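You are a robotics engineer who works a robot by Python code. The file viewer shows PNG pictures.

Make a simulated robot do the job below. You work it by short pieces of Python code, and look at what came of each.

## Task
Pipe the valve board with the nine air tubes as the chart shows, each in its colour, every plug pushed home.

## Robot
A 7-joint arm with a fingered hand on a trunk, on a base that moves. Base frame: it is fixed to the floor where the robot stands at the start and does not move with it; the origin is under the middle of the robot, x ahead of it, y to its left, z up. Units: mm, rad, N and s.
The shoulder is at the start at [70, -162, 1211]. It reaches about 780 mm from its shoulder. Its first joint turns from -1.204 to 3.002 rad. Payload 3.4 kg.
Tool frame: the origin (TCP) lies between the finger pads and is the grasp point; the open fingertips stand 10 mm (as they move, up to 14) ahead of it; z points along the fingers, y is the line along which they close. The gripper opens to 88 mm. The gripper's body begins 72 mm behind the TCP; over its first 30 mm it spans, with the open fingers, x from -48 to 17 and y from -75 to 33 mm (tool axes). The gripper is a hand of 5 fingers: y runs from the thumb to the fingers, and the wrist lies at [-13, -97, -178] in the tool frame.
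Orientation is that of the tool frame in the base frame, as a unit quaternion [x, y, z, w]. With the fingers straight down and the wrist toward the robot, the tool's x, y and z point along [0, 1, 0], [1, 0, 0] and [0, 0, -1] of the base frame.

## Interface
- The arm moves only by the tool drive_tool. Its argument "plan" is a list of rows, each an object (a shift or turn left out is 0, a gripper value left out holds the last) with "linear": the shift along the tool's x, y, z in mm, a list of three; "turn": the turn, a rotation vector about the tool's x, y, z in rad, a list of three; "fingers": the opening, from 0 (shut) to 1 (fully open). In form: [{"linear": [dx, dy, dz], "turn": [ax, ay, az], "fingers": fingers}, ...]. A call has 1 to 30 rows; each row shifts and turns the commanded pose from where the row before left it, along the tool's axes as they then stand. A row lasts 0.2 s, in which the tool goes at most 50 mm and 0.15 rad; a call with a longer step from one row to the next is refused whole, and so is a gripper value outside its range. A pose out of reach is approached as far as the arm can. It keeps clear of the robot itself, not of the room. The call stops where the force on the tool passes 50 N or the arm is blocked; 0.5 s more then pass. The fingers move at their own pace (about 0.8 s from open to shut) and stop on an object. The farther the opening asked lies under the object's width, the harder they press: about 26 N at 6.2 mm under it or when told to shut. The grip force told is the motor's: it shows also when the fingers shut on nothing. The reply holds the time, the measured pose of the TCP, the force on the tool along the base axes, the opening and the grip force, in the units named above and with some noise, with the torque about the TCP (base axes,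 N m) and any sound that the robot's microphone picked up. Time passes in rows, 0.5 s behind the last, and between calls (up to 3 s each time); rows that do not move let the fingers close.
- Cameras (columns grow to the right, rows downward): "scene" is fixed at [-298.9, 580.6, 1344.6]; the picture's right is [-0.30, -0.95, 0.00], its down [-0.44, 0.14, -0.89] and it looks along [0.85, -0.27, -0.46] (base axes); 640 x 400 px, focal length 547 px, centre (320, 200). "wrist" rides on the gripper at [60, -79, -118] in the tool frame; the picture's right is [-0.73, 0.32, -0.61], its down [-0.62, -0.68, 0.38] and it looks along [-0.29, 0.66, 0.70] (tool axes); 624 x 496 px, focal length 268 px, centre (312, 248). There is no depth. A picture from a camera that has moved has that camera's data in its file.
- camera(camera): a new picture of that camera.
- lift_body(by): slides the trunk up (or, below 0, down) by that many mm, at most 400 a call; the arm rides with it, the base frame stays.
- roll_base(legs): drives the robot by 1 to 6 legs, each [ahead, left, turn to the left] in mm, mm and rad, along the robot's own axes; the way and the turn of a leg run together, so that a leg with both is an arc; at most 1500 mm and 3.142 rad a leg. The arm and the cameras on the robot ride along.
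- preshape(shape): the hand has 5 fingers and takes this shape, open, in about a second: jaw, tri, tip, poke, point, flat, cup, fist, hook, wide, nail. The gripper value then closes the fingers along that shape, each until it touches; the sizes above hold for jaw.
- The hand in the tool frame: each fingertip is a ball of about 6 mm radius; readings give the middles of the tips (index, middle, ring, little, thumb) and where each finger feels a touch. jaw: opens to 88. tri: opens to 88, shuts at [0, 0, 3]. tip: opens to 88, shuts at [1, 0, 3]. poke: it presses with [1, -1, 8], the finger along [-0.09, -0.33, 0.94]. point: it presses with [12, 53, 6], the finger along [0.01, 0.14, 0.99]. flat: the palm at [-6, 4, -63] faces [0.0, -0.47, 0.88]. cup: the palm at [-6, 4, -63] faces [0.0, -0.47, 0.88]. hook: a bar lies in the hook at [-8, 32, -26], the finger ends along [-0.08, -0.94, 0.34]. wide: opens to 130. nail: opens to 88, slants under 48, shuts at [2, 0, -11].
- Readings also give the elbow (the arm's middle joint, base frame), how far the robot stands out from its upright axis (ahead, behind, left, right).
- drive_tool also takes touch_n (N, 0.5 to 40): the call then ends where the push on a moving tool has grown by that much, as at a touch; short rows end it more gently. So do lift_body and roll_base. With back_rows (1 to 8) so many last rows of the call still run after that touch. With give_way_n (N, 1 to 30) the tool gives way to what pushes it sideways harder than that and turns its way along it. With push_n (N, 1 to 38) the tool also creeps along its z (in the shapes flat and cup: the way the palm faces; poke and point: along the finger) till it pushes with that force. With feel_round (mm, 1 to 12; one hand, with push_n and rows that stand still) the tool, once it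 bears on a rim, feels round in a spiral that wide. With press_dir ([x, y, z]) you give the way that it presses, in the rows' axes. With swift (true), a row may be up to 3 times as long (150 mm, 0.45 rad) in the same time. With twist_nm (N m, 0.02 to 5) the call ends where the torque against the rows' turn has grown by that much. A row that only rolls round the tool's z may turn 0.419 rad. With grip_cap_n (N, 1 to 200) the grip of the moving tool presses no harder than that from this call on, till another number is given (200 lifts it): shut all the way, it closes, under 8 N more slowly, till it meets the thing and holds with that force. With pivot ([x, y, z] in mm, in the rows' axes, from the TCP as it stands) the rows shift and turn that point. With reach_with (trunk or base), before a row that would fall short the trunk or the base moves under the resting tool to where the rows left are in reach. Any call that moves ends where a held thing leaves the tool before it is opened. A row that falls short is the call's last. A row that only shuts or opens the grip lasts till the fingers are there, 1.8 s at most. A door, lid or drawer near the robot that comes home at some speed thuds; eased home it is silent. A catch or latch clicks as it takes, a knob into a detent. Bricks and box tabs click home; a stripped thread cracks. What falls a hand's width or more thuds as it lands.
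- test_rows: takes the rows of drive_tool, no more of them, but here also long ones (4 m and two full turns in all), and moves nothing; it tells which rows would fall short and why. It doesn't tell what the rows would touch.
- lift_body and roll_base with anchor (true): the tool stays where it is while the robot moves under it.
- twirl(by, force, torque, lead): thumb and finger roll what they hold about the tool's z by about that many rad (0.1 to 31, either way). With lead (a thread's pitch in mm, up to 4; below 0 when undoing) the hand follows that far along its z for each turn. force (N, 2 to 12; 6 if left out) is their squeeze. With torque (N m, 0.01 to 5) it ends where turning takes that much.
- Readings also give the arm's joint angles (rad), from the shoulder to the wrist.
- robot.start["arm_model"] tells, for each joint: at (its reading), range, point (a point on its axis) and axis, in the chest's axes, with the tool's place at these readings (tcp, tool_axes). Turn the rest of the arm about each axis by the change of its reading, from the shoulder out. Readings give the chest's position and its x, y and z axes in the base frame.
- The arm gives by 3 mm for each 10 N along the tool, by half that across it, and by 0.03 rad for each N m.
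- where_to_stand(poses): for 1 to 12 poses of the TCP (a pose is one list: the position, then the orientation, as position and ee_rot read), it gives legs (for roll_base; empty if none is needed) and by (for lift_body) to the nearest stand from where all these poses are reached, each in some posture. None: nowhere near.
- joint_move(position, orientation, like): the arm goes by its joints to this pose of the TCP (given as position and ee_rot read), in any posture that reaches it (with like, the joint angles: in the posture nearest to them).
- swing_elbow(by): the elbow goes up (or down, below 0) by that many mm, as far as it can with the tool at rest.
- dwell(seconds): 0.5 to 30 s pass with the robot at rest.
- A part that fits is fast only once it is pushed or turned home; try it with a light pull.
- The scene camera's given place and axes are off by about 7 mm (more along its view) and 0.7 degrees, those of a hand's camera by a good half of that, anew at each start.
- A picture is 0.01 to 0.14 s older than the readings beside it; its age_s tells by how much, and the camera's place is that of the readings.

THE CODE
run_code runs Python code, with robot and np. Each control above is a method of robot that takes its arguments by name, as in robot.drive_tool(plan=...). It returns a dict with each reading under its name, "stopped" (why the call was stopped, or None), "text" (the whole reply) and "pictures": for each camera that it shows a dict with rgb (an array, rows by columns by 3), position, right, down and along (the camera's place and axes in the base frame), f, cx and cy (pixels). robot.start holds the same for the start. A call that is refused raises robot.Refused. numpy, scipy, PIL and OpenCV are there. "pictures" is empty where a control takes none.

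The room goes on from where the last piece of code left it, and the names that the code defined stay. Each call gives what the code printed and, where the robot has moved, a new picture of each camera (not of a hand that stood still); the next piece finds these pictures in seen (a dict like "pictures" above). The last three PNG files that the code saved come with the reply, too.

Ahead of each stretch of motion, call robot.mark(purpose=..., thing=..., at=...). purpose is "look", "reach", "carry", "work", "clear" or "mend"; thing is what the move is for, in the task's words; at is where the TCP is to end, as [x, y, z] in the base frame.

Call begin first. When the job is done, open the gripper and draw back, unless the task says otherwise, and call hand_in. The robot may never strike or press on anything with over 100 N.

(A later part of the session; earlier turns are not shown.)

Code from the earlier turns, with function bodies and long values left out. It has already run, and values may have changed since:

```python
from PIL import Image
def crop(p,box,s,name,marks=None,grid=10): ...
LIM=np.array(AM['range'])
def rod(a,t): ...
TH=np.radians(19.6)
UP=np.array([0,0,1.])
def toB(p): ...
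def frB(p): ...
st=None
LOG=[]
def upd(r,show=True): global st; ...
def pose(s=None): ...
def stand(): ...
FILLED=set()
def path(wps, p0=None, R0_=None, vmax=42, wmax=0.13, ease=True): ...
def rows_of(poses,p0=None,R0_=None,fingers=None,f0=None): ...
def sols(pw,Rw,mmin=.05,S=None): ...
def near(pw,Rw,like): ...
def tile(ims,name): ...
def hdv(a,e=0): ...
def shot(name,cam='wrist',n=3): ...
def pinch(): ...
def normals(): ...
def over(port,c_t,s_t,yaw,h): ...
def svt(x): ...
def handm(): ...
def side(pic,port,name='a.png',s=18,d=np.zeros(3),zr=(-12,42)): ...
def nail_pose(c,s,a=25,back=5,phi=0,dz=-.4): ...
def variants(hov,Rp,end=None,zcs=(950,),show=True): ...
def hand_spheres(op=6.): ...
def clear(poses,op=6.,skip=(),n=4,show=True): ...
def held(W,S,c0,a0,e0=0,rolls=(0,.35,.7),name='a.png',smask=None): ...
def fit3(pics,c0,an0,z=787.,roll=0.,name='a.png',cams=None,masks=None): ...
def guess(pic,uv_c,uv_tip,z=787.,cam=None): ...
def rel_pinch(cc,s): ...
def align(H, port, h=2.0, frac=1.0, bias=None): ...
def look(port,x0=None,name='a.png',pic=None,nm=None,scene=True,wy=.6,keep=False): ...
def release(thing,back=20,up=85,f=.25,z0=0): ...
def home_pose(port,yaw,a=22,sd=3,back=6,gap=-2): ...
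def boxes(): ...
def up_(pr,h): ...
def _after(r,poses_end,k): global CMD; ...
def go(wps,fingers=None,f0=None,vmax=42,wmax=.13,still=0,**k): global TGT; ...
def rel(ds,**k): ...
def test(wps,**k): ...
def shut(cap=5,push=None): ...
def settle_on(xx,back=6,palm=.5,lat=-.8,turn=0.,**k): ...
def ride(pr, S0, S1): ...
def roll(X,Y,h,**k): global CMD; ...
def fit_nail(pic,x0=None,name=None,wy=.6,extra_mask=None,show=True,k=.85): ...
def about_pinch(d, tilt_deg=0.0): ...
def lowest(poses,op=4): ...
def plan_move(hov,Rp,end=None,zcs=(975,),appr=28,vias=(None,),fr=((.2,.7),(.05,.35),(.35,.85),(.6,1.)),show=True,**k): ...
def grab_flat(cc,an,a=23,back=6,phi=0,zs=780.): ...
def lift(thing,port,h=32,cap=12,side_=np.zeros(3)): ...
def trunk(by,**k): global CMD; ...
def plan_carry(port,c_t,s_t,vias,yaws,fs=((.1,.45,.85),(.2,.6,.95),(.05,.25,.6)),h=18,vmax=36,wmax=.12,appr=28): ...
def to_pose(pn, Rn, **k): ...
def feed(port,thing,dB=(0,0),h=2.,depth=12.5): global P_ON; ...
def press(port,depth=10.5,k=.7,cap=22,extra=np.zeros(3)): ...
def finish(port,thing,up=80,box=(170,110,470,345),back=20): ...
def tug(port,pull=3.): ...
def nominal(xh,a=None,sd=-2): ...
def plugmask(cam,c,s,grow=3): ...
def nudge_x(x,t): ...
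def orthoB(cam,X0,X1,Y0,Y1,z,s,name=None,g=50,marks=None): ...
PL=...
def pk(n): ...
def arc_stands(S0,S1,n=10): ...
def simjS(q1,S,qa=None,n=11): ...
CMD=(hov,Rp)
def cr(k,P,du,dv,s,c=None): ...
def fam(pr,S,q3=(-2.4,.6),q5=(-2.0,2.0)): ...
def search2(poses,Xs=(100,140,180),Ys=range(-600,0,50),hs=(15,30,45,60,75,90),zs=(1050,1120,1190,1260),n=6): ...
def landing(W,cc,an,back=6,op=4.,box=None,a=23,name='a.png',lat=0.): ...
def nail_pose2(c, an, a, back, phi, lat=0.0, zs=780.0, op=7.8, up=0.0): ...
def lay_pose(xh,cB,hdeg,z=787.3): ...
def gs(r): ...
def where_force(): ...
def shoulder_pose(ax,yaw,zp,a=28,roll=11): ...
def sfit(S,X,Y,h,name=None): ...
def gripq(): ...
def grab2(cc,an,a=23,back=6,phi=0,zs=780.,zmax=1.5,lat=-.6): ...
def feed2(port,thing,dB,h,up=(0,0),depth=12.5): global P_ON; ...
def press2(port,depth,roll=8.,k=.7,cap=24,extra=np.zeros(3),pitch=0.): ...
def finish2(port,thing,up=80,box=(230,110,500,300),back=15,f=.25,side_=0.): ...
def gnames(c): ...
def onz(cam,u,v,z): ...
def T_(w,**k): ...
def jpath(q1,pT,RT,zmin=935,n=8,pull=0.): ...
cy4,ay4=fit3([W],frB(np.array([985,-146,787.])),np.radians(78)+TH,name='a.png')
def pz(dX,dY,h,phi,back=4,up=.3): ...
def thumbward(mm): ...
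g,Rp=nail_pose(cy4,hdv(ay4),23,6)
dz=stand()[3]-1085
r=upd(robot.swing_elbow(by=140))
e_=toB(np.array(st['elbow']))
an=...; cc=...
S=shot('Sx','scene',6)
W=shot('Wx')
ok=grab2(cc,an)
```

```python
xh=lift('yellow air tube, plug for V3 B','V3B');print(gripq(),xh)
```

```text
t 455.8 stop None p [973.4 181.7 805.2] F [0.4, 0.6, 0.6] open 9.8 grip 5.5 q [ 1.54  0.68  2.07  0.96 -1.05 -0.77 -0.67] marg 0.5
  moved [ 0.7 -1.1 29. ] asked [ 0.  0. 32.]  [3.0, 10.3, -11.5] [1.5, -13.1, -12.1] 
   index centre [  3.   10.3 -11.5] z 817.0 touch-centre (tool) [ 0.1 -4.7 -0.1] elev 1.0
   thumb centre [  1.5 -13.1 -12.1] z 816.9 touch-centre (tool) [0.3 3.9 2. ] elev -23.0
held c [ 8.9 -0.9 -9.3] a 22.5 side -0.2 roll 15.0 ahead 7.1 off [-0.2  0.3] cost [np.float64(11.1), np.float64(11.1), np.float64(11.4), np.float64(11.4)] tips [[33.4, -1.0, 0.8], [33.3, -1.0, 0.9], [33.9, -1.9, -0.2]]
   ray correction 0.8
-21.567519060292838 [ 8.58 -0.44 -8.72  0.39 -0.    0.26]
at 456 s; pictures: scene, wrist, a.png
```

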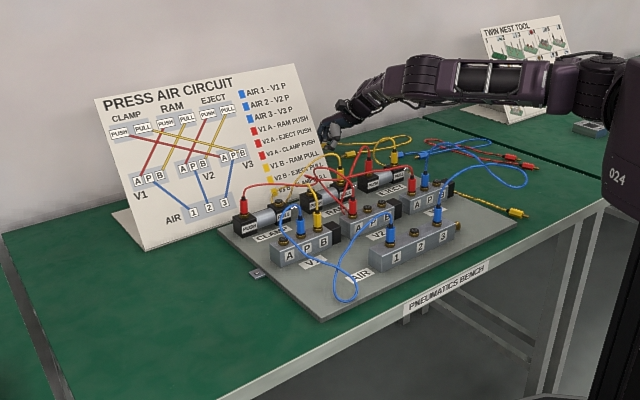

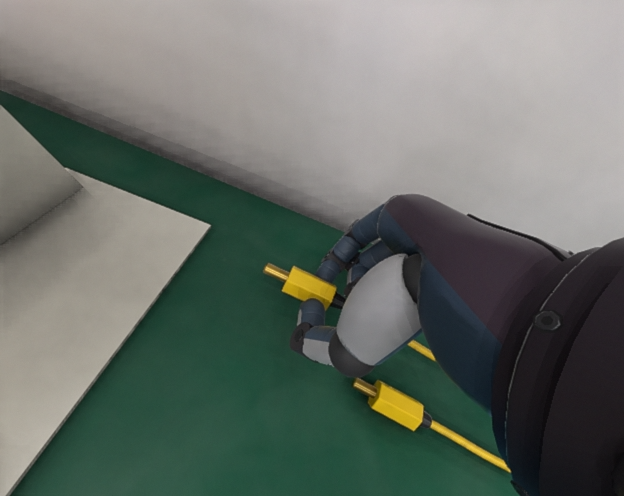

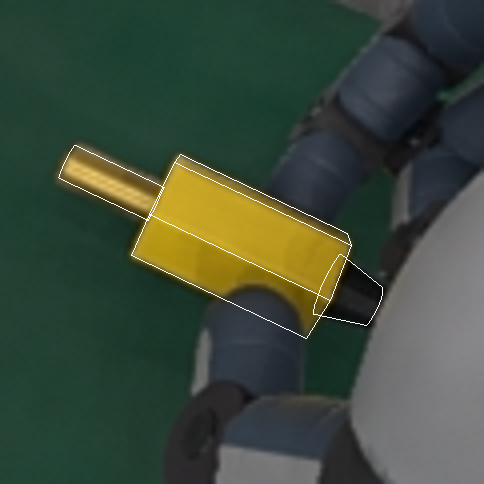

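```python
c_t,s_t=nominal(xh,20);S0=stand();print(S0,st['joint angles'])
for yaw in(118,125,132):
  ph,Ri=over('V3B',c_t,s_t,yaw,0)
  clear([(ph-[0,0,15],Ri)],op=0,skip=('V3B',))
  for z in(1200,1265,1300):
    Q,e,m=sols(ph,Ri,S=(S0[0],S0[1],S0[2],z),mmin=0.)
    if not len(Q): print(yaw,z,'none');continue
    for k in (Q[:,2]>.6,Q[:,2]<=.6):
        if k.any():
            i=np.where(k)[0][m[k].argmax()];print(yaw,z,Q[i].round(2),toB(e[i]).round(),m[i].round(2))
print(LIM)
```

```text
(np.float64(180.737595754355), np.float64(-290.4586226658375), np.float64(1.1899154666091114), 1081.9) [1.538, 0.684, 2.066, 0.958, -1.051, -0.771, -0.668]
  clearance [(1.0, 'V3P', 'iDIP', 0), (7.1, 'V3Pboot', 'iDIP', 0), (21.4, 'V3', 'ttip', 0), (27.4, 'sol3', 'ttip', 0)]
118 1200 [-0.72 -0.01  0.83  2.15  1.64 -0.71 -2.54] [ 299. -467.  955.] 0.36
118 1200 [-0.99  0.31  0.56  2.15 -1.02  0.24  0.28] [ 370. -539. 1022.] 0.16
118 1265 [-0.7   0.02  0.71  1.91 -1.27  0.64  0.25] [ 310. -464. 1016.] 0.42
118 1265 [-0.82  0.18  0.55  1.91 -0.97  0.43  0.05] [ 344. -500. 1042.] 0.33
118 1300 [-0.67  0.05  0.66  1.76 -1.11  0.63  0.04] [ 320. -459. 1046.] 0.45
118 1300 [-0.73  0.13  0.57  1.76 -0.96  0.54 -0.06] [ 336. -476. 1057.] 0.42
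  clearance [(3.6, 'V3P', 'iDIP', 0), (9.9, 'V3Pboot', 'iDIP', 0), (21.4, 'V3', 'ttip', 0), (27.4, 'sol3', 'ttip', 0)]
125 1200 [-0.7   0.03  0.88  2.09 -1.41  0.86  0.52] [ 315. -468.  953.] 0.42
125 1200 [-1.05  0.42  0.55  2.09 -0.68  0.32 -0.02] [ 401. -548. 1042.] 0.1
125 1265 [-0.68  0.06  0.75  1.85 -1.24  0.79  0.22] [ 325. -465. 1014.] 0.47
125 1265 [-0.8   0.22  0.59  1.85 -0.98  0.59  0.06] [ 356. -500. 1041.] 0.35
125 1300 [-0.66  0.09  0.69  1.7  -1.13  0.78  0.04] [ 335. -459. 1044.] 0.49
125 1300 [-0.67  1.19 -0.67  1.7  -1.78 -1.01  1.42] [ 590. -449. 1183.] 0.4
  clearance [(6.5, 'V3P', 'iDIP', 0), (12.8, 'V3Pboot', 'iDIP', 0), (21.4, 'V3', 'ttip', 0), (27.4, 'sol3', 'ttip', 0)]
132 1200 [-0.67  0.08  0.92  2.03 -1.34  1.    0.47] [ 332. -467.  950.] 0.41
132 1200 [-0.45  1.64 -1.13  2.03 -1.65 -1.26  1.4 ] [ 646. -392. 1190.] 0.15
132 1265 [-0.66  0.11  0.79  1.79 -1.22  0.94  0.19] [ 342. -464. 1012.] 0.47
132 1265 [-0.84  0.33  0.55  1.79 -0.84  0.66 -0.04] [ 388. -511. 1055.] 0.31
132 1300 [-0.63  0.14  0.72  1.64 -1.14  0.93  0.04] [ 351. -458. 1043.] 0.48
132 1300 [-0.69  1.2  -0.63  1.64 -1.95 -0.97  1.56] [ 593. -449. 1187.] 0.44
[[-1.15  2.97]
 [-0.4   2.57]
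 [-2.57  2.57]
 [ 0.03  2.51]
 [-2.86  2.86]
 [-1.41  1.41]
 [-3.    3.  ]]
at 456 s; pictures: none, as the robot has not moved
```

```python
p,R=pose();m_=clear([(p+[0,0,z],R) for z in range(0,200,20)],op=0)
if m_>10:
    trunk(180)
    print(gripq())
    for vias in ([(900,-290,990),(720,-330,950),(640,-290,900)],):
        w=plan_carry('V3B',c_t,s_t,vias,(128,125),appr=14)
```

```text
clearance [(29.4, 'table', 'ttip', 0), (44.6, 'chart', 'cam', 0), (101.5, 'EJpullboot', 'wrist', 0), (107.8, 'EJpull', 'wrist', 0)]
t 458.5 stop None p [973.3 182.4 985.6] F [0.0, -0.3, 0.1] open 9.8 grip 4.9 q [ 1.54  0.69  2.07  0.96 -1.05 -0.77 -0.67] marg 0.49
-16.287328724397472
128 (0.1, 0.45, 0.85) 26 would fall short: row 18, 19, 20, 21 (row 18: the arm would meet the robot's body; short by 10.0 mm and 0.105 rad; another posture of the ar
128 (0.2, 0.6, 0.95) 26 every row is in reach
  clearance [(12.7, 'V3Pboot', 'iDIP', 24), (21.1, 'V3P', 'iDIP', 24), (45.0, 'V3B', 'ttip', 24), (46.9, 'V3Aboot', 'iDIP', 24)]
   lowest over board [9999. 9999. 9999. 9999. 9999. 9999. 9999. 9999. 9999. 9999. 9999. 9999. 9999. 9999. 9999. 9999. 9999. 9999. 9999. 9999. 9999.  898.  896.  896.  882.]
  clearance [(4.8, 'V3P', 'iDIP', 0), (11.1, 'V3Pboot', 'iDIP', 0), (20.4, 'V3', 'ttip', 0), (26.4, 'sol3', 'ttip', 0)]
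at 459 s; pictures: scene, wrist
```

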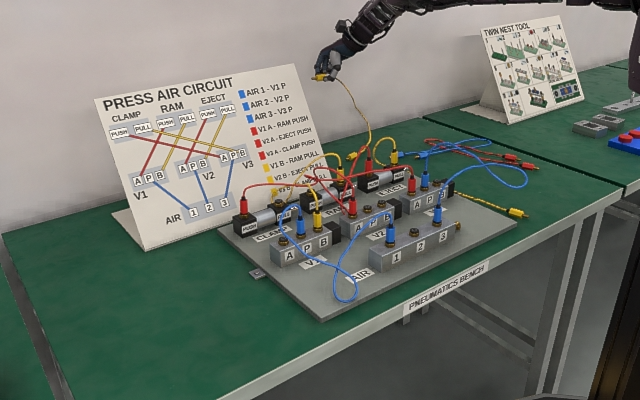

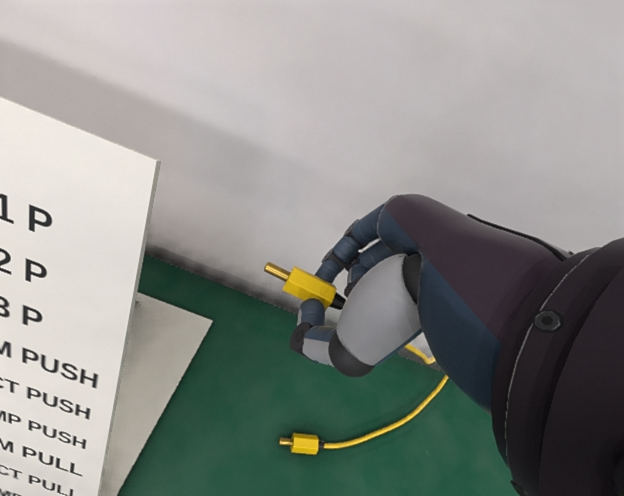

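```python
wV=w
go(wV[:3],vmax=36,wmax=.12);print(gripq(),st['fingertips'][0],st['fingertips'][4])
W=shot('W%d'%len(LOG));Image.fromarray(W['rgb']).resize((1248,992),Image.BICUBIC).save('a.png')
S=shot('S%d'%len(LOG),'scene',6);crop(S,(320,80,600,260),4,'b.png')
```

```text
t 466.1 stop None p [699.5 -59.5 900.9] F [0.5, -0.7, -0.2] open 8.5 grip 5.6 q [-0.72 -0.01  1.12  1.8   2.   -1.17 -2.83] marg 0.17
  err [-0.7 -1.   0.9] [6. 1. 1.] elbow [ 307. -477. 1020.] 
20.41238478888814 [3.6, 8.5, -9.6] [3.4, -13.2, -11.8]
at 466 s; pictures: scene, wrist, a.png, b.png
```

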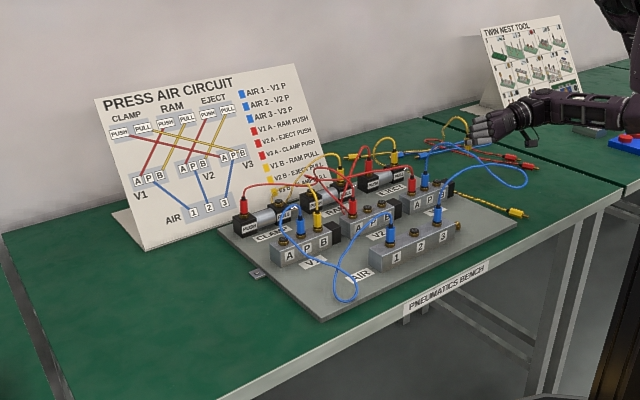

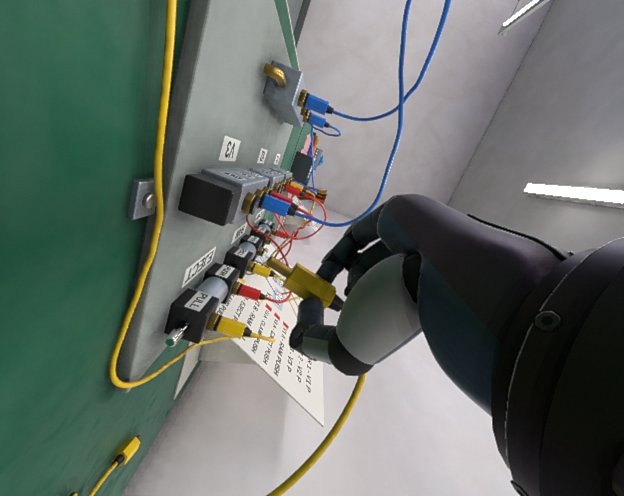

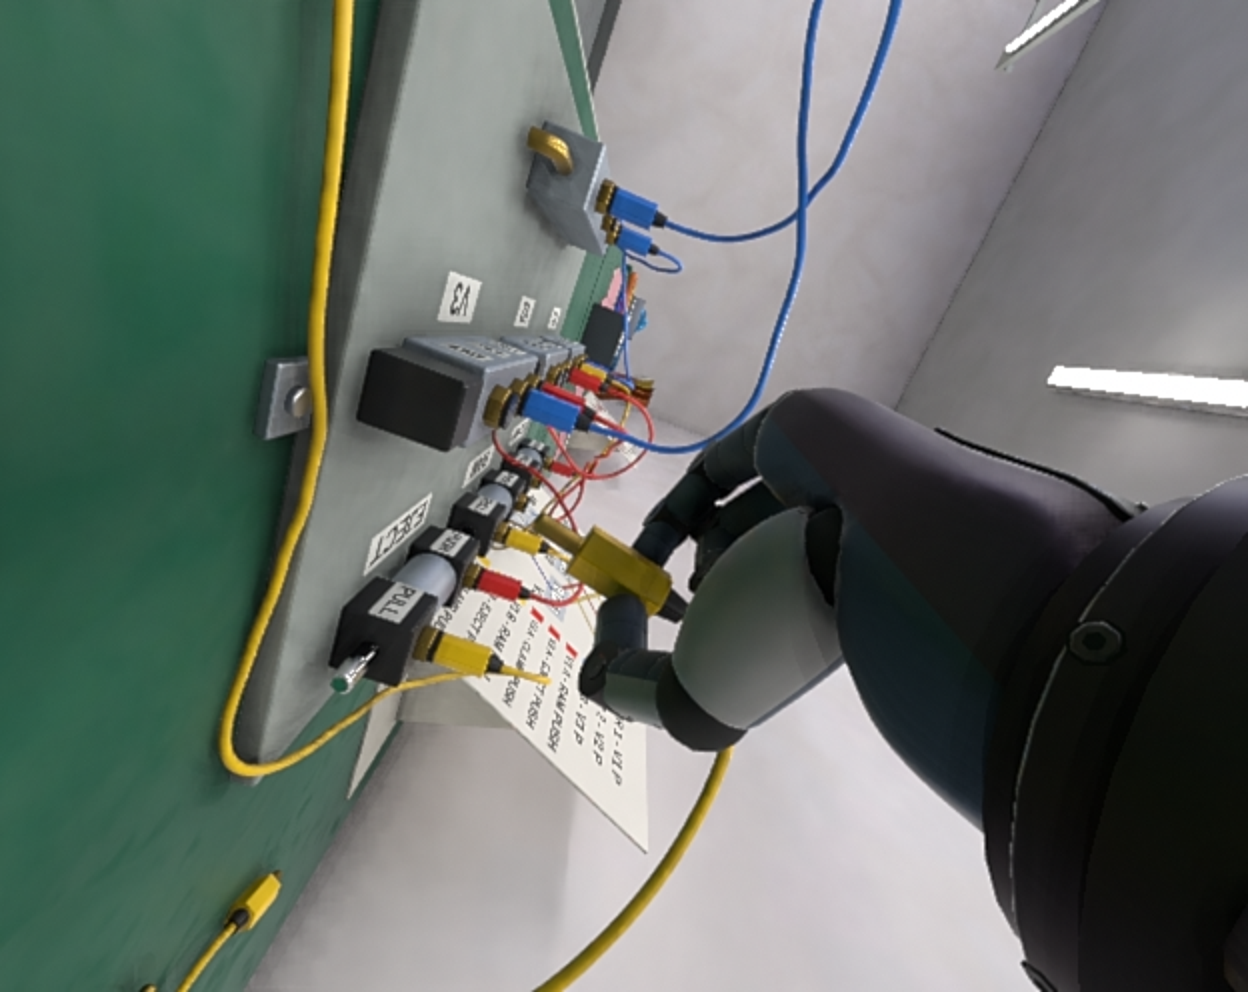

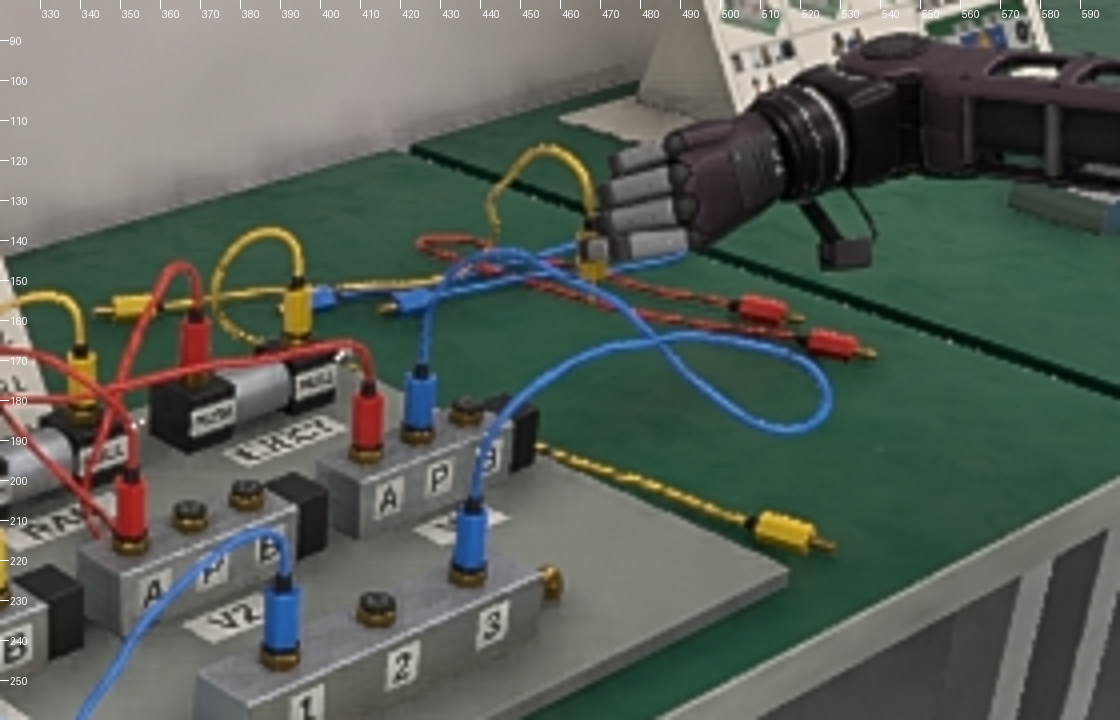

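```python
normals();xh=fit_nail(W,xh,name='a.png');print(xh)
for yaw in(128,124):
    ph,Ri=over('V3B',xh[:3],svt(xh),yaw,18)
    w=[(ph+frB(np.array([4,-22,14.])),Ri),(ph,Ri)]
    T_(w+[(ph-[0,0,34],Ri)],vmax=26,wmax=.1);clear(path(w,*CMD,vmax=15),op=0);clear([(ph-[0,0,33],Ri)],op=0,skip=('V3B',))
    print(near(ph-[0,0,33],Ri,np.array(st['joint angles'])).round(2))
```

```text
index centre [ 3.6  8.5 -9.6] z 902.3 touch-centre (tool) [-0.4 -3.  -2.3] elev 13.0
   thumb centre [  3.4 -13.2 -11.8] z 900.6 touch-centre (tool) [-0.4  4.8  0.9] elev 7.0
held c [ 10.1  -2.  -11.6] a 16.5 side 3.7 roll 29.0 ahead 6.1 off [0.3 2.7] cost [np.float64(21.9), np.float64(21.9), np.float64(22.0)] tips [[35.5, -0.3, -4.0], [35.6, -0.0, -4.5], [35.4, -0.2, -3.9]]
   ray correction 2.8
[ 9.07 -0.46 -9.43  0.29  0.06  0.51]
7 would fall short: row 6, 7 (row 6: the arm would meet the robot's body; short by 4.0 mm and 0.0 rad; another posture of the arm reaches the last pose;
  clearance [(12.2, 'V3Pboot', 'iDIP', 8), (19.2, 'V3P', 'iDIP', 8), (44.8, 'V3B', 'iDIP', 8), (46.7, 'V3A', 'iDIP', 8)]
  clearance [(5.1, 'V3P', 'iDIP', 0), (11.4, 'V3Pboot', 'iDIP', 0), (19.5, 'V3', 'iDIP', 0), (28.2, 'sol3', 'itip', 0)]
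[-1.01  0.85  0.03  1.81  0.86  0.55 -1.58]
7 would fall short: row 6, 7 (row 6: the arm would meet the robot's body; short by 6.0 mm and 0.0 rad; another posture of the arm reaches the last pose;
  clearance [(10.6, 'V3Pboot', 'iDIP', 8), (18.5, 'V3P', 'iDIP', 8), (44.8, 'V3B', 'itip', 8), (45.6, 'V3A', 'iDIP', 8)]
  clearance [(3.5, 'V3P', 'iDIP', 0), (9.8, 'V3Pboot', 'iDIP', 0), (19.5, 'V3', 'iDIP', 0), (28.3, 'sol3', 'itip', 0)]
[-1.    0.84  0.01  1.84  1.04  0.56 -1.75]
at 466 s; pictures: scene, wrist, a.png
```

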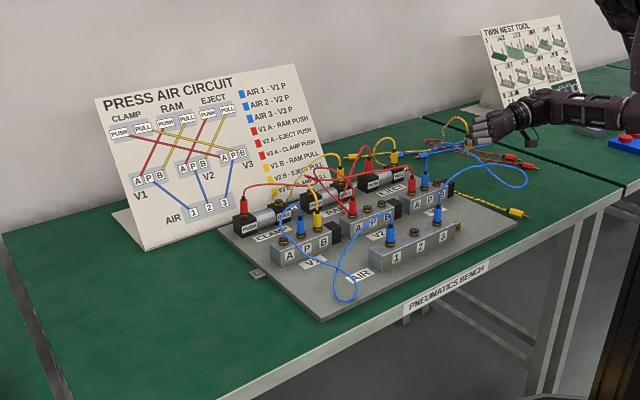

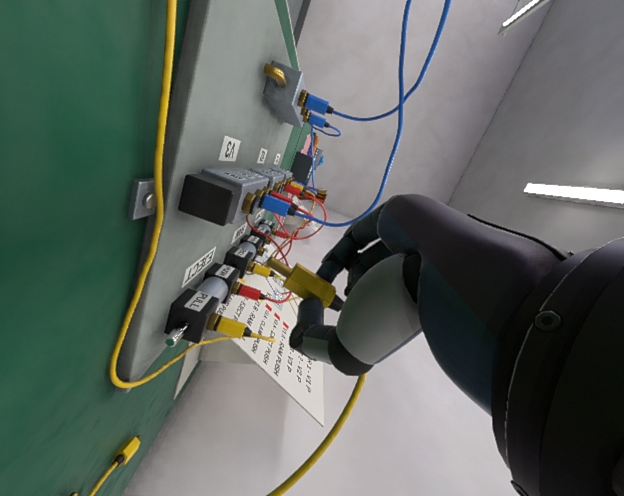

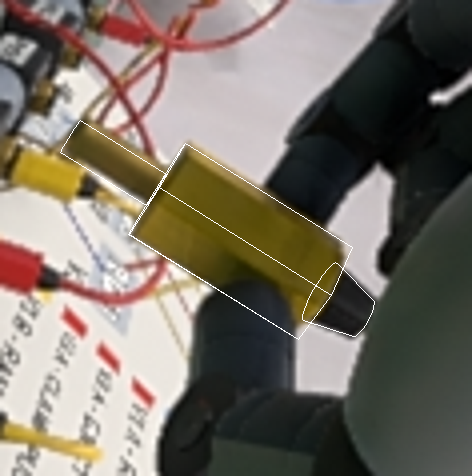

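```python
ph,Ri=over('V3B',xh[:3],svt(xh),127,18)
w=[(ph+frB(np.array([4,-22,14.])),Ri),(ph,Ri)]
rows=rows_of(path(w+[(ph-[0,0,34],Ri)],*CMD,vmax=26,wmax=.1),*CMD);print(robot.test_rows(plan=rows)['text'])
S0=stand()
for dz in(-90,-60,-30,0,40):
  for dh in (0,-10):
    Q,e,m=sols(ph-[0,0,34],Ri,S=(S0[0],S0[1],S0[2]+np.radians(dh),S0[3]+dz),mmin=-.1)
    k=(Q[:,5]<0)&(Q[:,2]>.3)&(Q[:,1]>-.1)&(Q[:,6]<0)
    o=np.argsort(Q[k,1]);print(dz,dh,[(float(q[1].round(2)),float(q[0].round(2)),float(q[6].round(2))) for q in Q[k][o]])
qs=np.array([s['joint angles'] for s in LOG if 'joint angles' in s]);k=qs[:,1]<.12;print(np.unique(qs[k].round(1),axis=0)[:40])
```

```text
would fall short: row 6, 7 (row 6: the arm would meet the robot's body; short by 4.0 mm and 0.0 rad; another posture of the arm reaches the last pose; with reach_with the robot looks for a place from which the rows are in reach)
fingertips at the last pose, as now bent (base frame): [[643.0, 32.0, 853.0], [632.0, -2.0, 874.0], [632.0, -4.0, 889.0], [631.0, -5.0, 900.0], [660.0, 19.0, 854.0]]
-90 0 [(-0.1, -0.52, -2.65), (-0.04, -0.61, -2.66), (0.02, -0.7, -2.67), (0.09, -0.78, -2.7), (0.16, -0.86, -2.74), (0.24, -0.93, -2.8), (0.33, -1.0, -2.92)]
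-90 -10 [(-0.1, -0.37, -2.61), (-0.03, -0.45, -2.6), (0.04, -0.53, -2.59), (0.12, -0.61, -2.58), (0.2, -0.67, -2.58), (0.29, -0.74, -2.59), (0.38, -0.8, -2.62), (0.47, -0.85, -2.67), (0.56, -0.91, -2.79), (0.66, -0.96, -3.07)]
-60 0 [(-0.09, -0.54, -2.77), (-0.03, -0.62, -2.78), (0.03, -0.7, -2.81), (0.1, -0.78, -2.84), (0.18, -0.85, -2.9), (0.26, -0.91, -3.0)]
-60 -10 [(-0.1, -0.39, -2.73), (-0.03, -0.47, -2.72), (0.04, -0.54, -2.71), (0.12, -0.61, -2.72), (0.21, -0.67, -2.73), (0.29, -0.73, -2.76), (0.38, -0.78, -2.81), (0.48, -0.83, -2.92)]
-30 0 [(-0.08, -0.54, -2.9), (-0.02, -0.62, -2.92), (0.05, -0.7, -2.95), (0.12, -0.76, -3.0), (0.2, -0.82, -3.08)]
-30 -10 [(-0.09, -0.4, -2.85), (-0.02, -0.48, -2.84), (0.05, -0.54, -2.84), (0.13, -0.6, -2.86), (0.22, -0.66, -2.89), (0.3, -0.71, -2.94), (0.4, -0.75, -3.03)]
0 0 [(-0.06, -0.54, -3.02), (0.0, -0.61, -3.05), (0.07, -0.68, -3.09)]
0 -10 [(-0.07, -0.4, -2.96), (-0.0, -0.47, -2.97), (0.07, -0.53, -2.98), (0.15, -0.59, -3.01), (0.23, -0.63, -3.05)]
40 0 []
40 -10 []
[[-0.7 -0.   1.1  1.8  2.  -1.2 -2.8]
 [ 0.8  0.  -1.2  1.   0.5 -0.7  1.1]
 [ 0.8  0.1 -1.2  1.1  0.5 -0.8  1.1]
 [ 0.8  0.1 -1.2  1.1  0.5 -0.7  1.1]]
at 466 s; pictures: scene, wrist
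```

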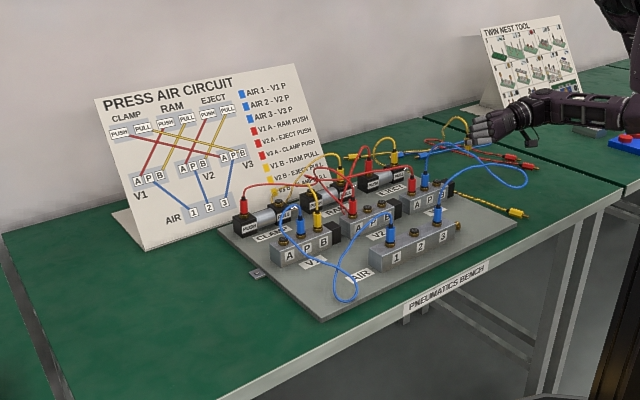

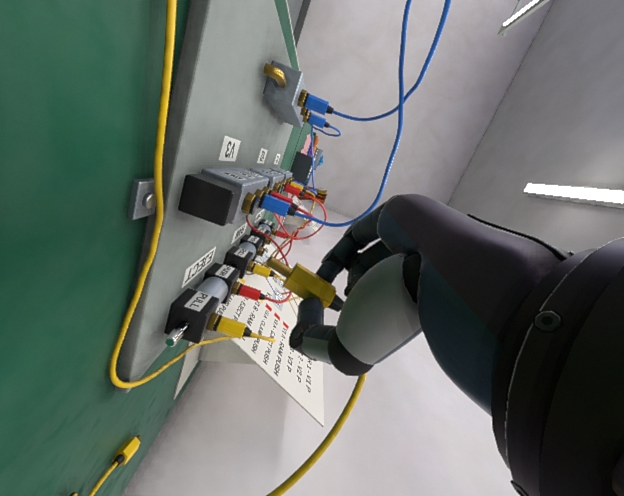

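```python
pp=ph-[0,0,36];kx=np.cross(Ri[:,1],UP);kx/=np.linalg.norm(kx);sg=1 if (rod(kx,.1)@Ri)[2,1]>Ri[2,1] else -1;Rr=rod(kx,sg*np.radians(10))@Ri
for dz in(-110,-80,-50):
    Q,e,m=sols(pp,Rr,S=(S0[0],S0[1],S0[2],S0[3]+dz),mmin=-.1)
    k=(Q[:,5]<0)&(Q[:,2]>.3)&(Q[:,1]>-.1)&(Q[:,6]<0)
    o=np.argsort(Q[k,1]);print(dz);print(Q[k][o].round(2)[:6],toB(e[k][o][2]).round())
```

```text
-110
[[-0.53 -0.08  1.09  2.12  1.73 -1.14 -2.58]
 [-0.62 -0.02  1.01  2.12  1.79 -1.02 -2.6 ]
 [-0.71  0.04  0.93  2.12  1.87 -0.9  -2.64]
 [-0.79  0.1   0.86  2.12  1.95 -0.79 -2.7 ]
 [-0.87  0.17  0.79  2.12  2.06 -0.68 -2.77]
 [-0.94  0.25  0.73  2.12  2.2  -0.57 -2.88]] [ 317. -471.  906.]
-80
[[-0.54 -0.07  1.03  2.02  1.77 -1.1  -2.7 ]
 [-0.63 -0.02  0.94  2.02  1.85 -0.98 -2.74]
 [-0.71  0.05  0.86  2.02  1.93 -0.87 -2.78]
 [-0.78  0.12  0.79  2.02  2.03 -0.76 -2.85]
 [-0.85  0.19  0.72  2.02  2.16 -0.66 -2.94]
 [-0.92  0.27  0.65  2.02  2.32 -0.57 -3.07]] [ 319. -471.  936.]
-50
[[-0.55 -0.06  0.98  1.91  1.82 -1.07 -2.83]
 [-0.63 -0.    0.89  1.91  1.91 -0.96 -2.87]
 [-0.7   0.06  0.8   1.91  2.01 -0.85 -2.92]
 [-0.77  0.14  0.72  1.91  2.12 -0.75 -3.  ]
 [-0.83  0.21  0.65  1.91  2.27 -0.66 -3.1 ]] [ 324. -470.  964.]
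at 466 s; pictures: none, as the robot has not moved
```

```python
trunk(-95,anchor=True)
ph,Ri=over('V3B',xh[:3],svt(xh),127,18)
w=[(ph+frB(np.array([4,-22,14.])),Ri),(ph,Ri)]
if T_(w+[(ph-[0,0,36],Ri),(pp,Rr)],vmax=26,wmax=.1):
    go(w,vmax=26,wmax=.1);normals()
    H=look('V3B',xh)
```

```text
t 468.2 stop None p [699.8 -59.9 901.4] F [-0.4, 0.0, 0.1] open 8.4 grip 5.0 q [-0.86  0.02  1.23  2.09  2.05 -1.09 -2.55] marg 0.3
9 every row is in reach
t 470.0 stop None p [656.6  36.6 886.7] F [0.0, -0.9, 0.1] open 8.4 grip 5.5 q [-0.7   0.04  0.96  2.26  1.63 -0.91 -2.51] marg 0.26
  err [ 1.2  0.3 -1.2] [1. 3. 0.] elbow [ 316. -473.  920.] 
   index centre [ 3.6  8.5 -9.6] z 885.5 touch-centre (tool) [-1.6 -2.2 -1.6] elev 42.0
   thumb centre [  2.4 -12.7 -12.1] z 888.6 touch-centre (tool) [-0.6  4.8  0.7] elev 1.0
held c [ 8.2 -0.2 -8.8] a 13.1 side -0.6 roll -20.0 ahead 5.6 off [-1.7 -0.9] cost [np.float64(16.8), np.float64(16.9), np.float64(17.1)] tips [[34.1, -0.5, -2.7], [34.3, -0.0, -3.7], [34.3, -0.0, -3.7]]
   ray correction -0.7
port shift [-1.3  0.2  1.5] ['V3A', 'V3P', 'V3B'] cost 16.5
tip-port (bench) [ 2.7 -2.7 16. ] axis [-0.   -0.09 -1.  ] tilt 5.4
at 470 s; pictures: scene, wrist, a.png
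```

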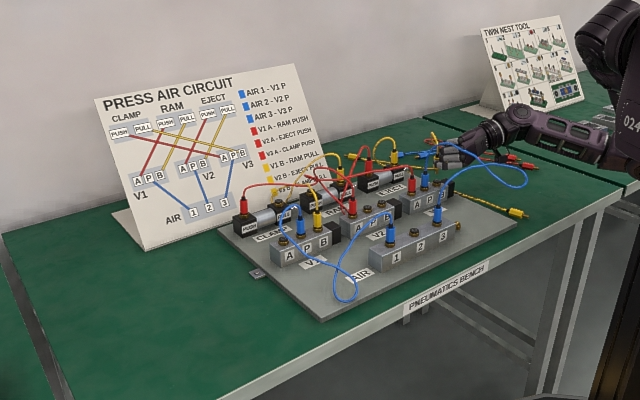

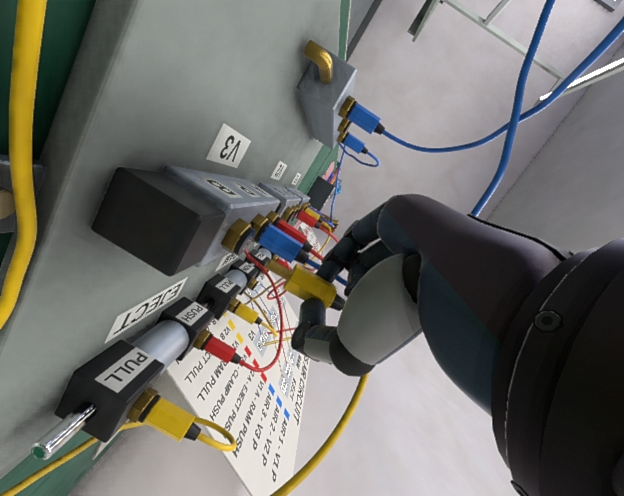

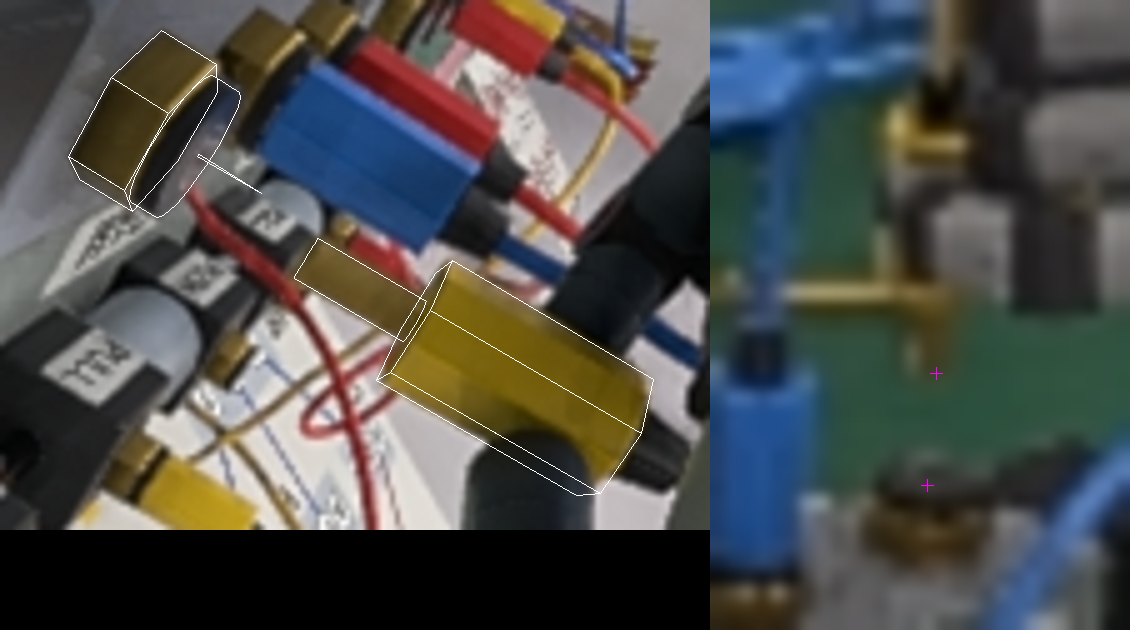

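```python
x=nudge_x(H['x'],1.1);H['x']=x
pn,Rn=align(H,'V3B',2.,frac=.7);print(clear([(pn-[0,0,18],Rn)],op=0,skip=('V3B',),n=7))
to_pose(pn,Rn,vmax=9,wmax=.08);normals()
H=look('V3B',x,keep=True)
```

```text
clearance [(6.4, 'V3P', 'iDIP', 0), (12.7, 'V3Pboot', 'iDIP', 0), (20.6, 'V3', 'iDIP', 0), (21.9, 'table', 'cam', 0), (28.0, 'sol3', 'ttip', 0), (42.0, 'V3A', 'iDIP', 0), (47.3, 'V3Aboot', 'iDIP', 0)]
6.4
t 471.4 stop None p [654.6  34.4 871.6] F [-0.5, 0.3, -1.0] open 8.4 grip 5.4 q [-0.82  0.1   0.83  2.18  1.85 -0.73 -2.72] marg 0.28
  err [ 1.2 -0.7 -1.9] [-6. -1.  3.] elbow [ 327. -501.  948.] 
   index centre [ 3.6  8.5 -9.6] z 870.4 touch-centre (tool) [-1.3 -2.5 -1.3] elev 31.0
   thumb centre [  2.4 -12.7 -12.1] z 872.5 touch-centre (tool) [-0.8  4.5  0.9] elev 6.0
port shift [-0.5  1.1  0. ] ['V3A', 'V3P', 'V3B'] cost 17.8
tip-port (bench) [-0.3 -2.   2. ] axis [-0.   -0.03 -1.  ] tilt 1.9
at 471 s; pictures: scene, wrist, a.png
```

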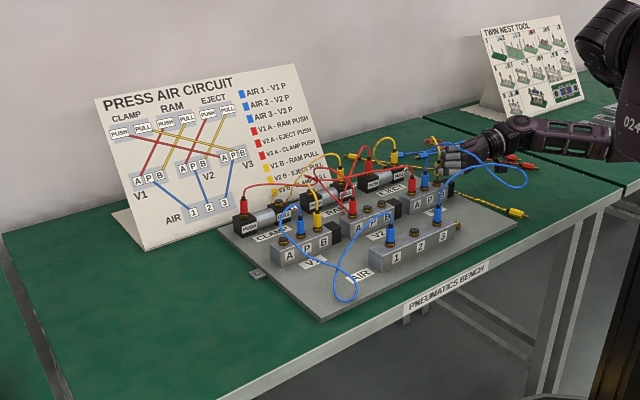

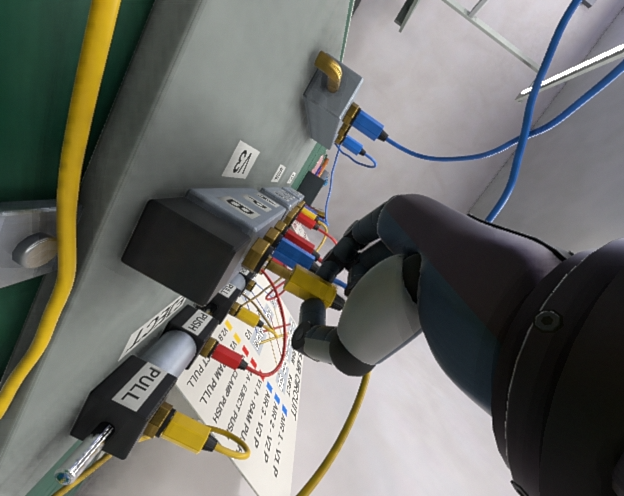

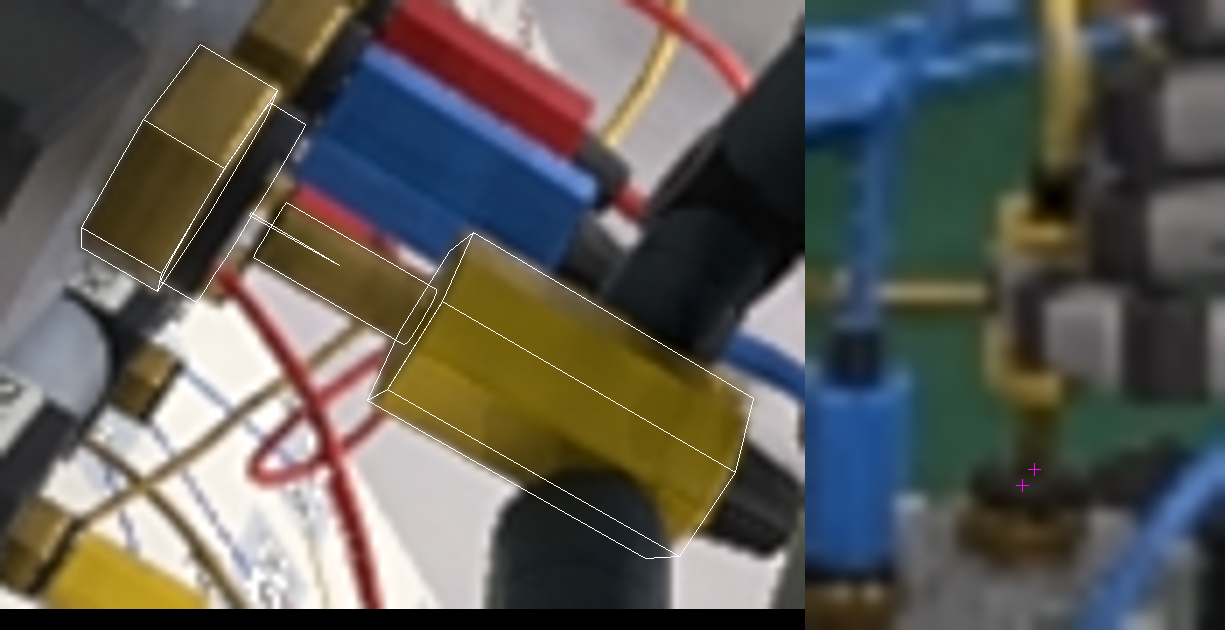

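```python
feed2('V3B','yellow air tube, plug into V3 B',(0.3,1.5),2.)
```

```text
t 473.5 stop stopped in row 6: the force on the tool changed by as much as was asked; the commanded pose now lies on the row's line, as far along as the tool got p [651.7  36.9 860.7] F [1.3, 0.2, 2.8] open 7.7 grip 11.9 q [-0.8   0.09  0.82  2.16  1.84 -0.73 -2.75] marg 0.25
  moved [ -2.9   2.5 -10.9] asked [ -0.2   1.5 -14.5]  [3.4, 8.6, -10.8] [2.5, -12.1, -11.9] 
   index centre [  3.4   8.6 -10.8] z 860.0 touch-centre (tool) [-1.2 -3.6 -0.2] elev 19.0
   thumb centre [  2.5 -12.1 -11.9] z 861.4 touch-centre (tool) [-0.4  4.   1.1] elev 1.0
  drift [ -2.7   1.  -10.9]
at 474 s; pictures: scene, wrist, a.png
```

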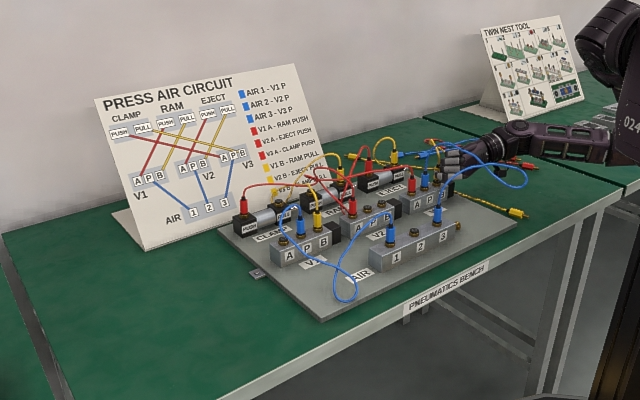

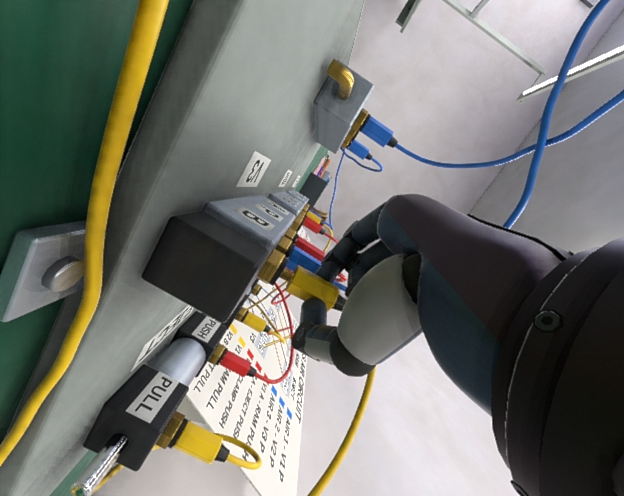

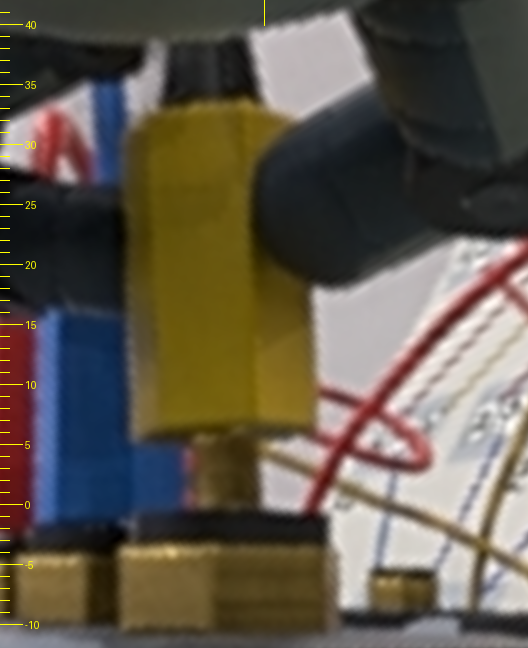

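```python
press2('V3B',6.4+(20-2.8)*.4,roll=7.5,k=0,extra=thumbward(1.8),cap=200,pitch=2)
```

```text
clearance [(6.0, 'V3P', 'iDIP', 0), (12.3, 'V3Pboot', 'iDIP', 0), (13.2, 'table', 'cam', 0)]
t 474.8 stop None p [653.5  34.7 852.4] F [1.6, -0.1, 16.1] open 6.8 grip 25.3 q [-0.76  0.08  0.83  2.07  1.97 -0.8  -2.76] marg 0.24
  heard snap
   index centre [  2.8   9.3 -11.1] z 854.0 touch-centre (tool) [-0.2 -3.6  0.5] elev -6.0
   thumb centre [ -0.8 -11.2 -12.7] z 855.3 touch-centre (tool) [-0.7  4.7  0.4] elev 14.0
at 477 s; pictures: scene, wrist, a.png
```

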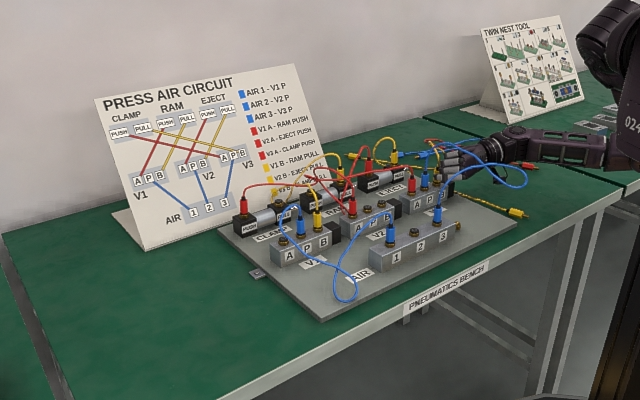

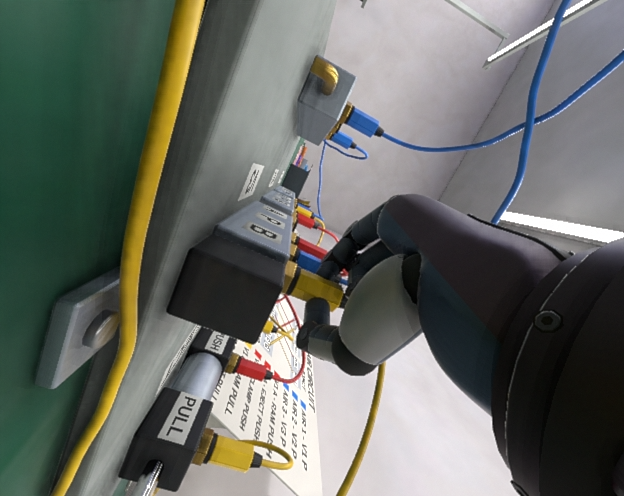

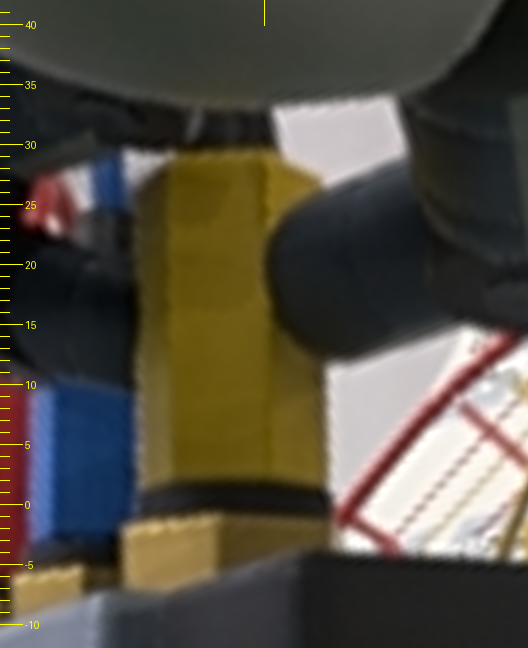

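```python
def finish3(port,thing,ends,box=(320,80,600,260),back=18,f=.21,side_=1.):
    i0=tug(port);Fz=st['force'][2];FILLED.add(port);z0=min(0,Fz*.5)
    p,R=pose();hb=R[:,2].copy();hb[2]=0;hb/=np.linalg.norm(hb);k=back/20;sv=-R[:,1]*side_;sv[2]=0
    ds=[sv*.5+[0,0,z0],sv+[0,0,z0],sv+[0,0,z0+2]-hb*4*k,sv+[0,0,z0+7]-hb*14*k,sv+[0,0,16]-hb*22*k]
    ds+=[ds[-1]+frB(np.array(e,float)) for e in ends]
    robot.mark(purpose='clear',thing=thing,at=(p+ds[-1]).tolist())
    r=rel(ds,fingers=f);print(st.get('heard'),st.get('touch'))
    W=shot('W%d'%len(LOG));S=shot('S%d'%len(LOG),'scene',6);tile([i0,side(W,port,None,10)],'a.png');crop(S,box,4,'b.png');return W,S
W,S=finish3('V3B','yellow air tube, plug in V3 B',[(2,-18,10),(12,-50,24),(26,-80,40),(34,-95,55)])
```

```text
t 479.0 stop None p [654.9  34.2 854.7] F [-0.9, 0.5, -1.7] open 6.8 grip 11.9 q [-0.77  0.08  0.84  2.08  1.96 -0.8  -2.74] marg 0.26
  moved [ 1.4 -0.5  2.3] asked [ 0.4 -0.   9. ]  [3.0, 8.2, -10.4] [1.7, -11.2, -12.5] 
t 481.3 stop None p [707.  -62.2 927.7] F [0.6, 1.0, 0.4] open 18.4 grip 0.1 q [-0.9   0.07  1.25  2.06  2.2  -1.1  -2.67] marg 0.26
  moved [ 52.1 -96.4  73. ] asked [ 54.4 -95.5  71. ]  [2.3, 14.9, -9.5] [2.0, -16.0, -11.7] 
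None None
at 481 s; pictures: scene, wrist, a.png, b.png
```

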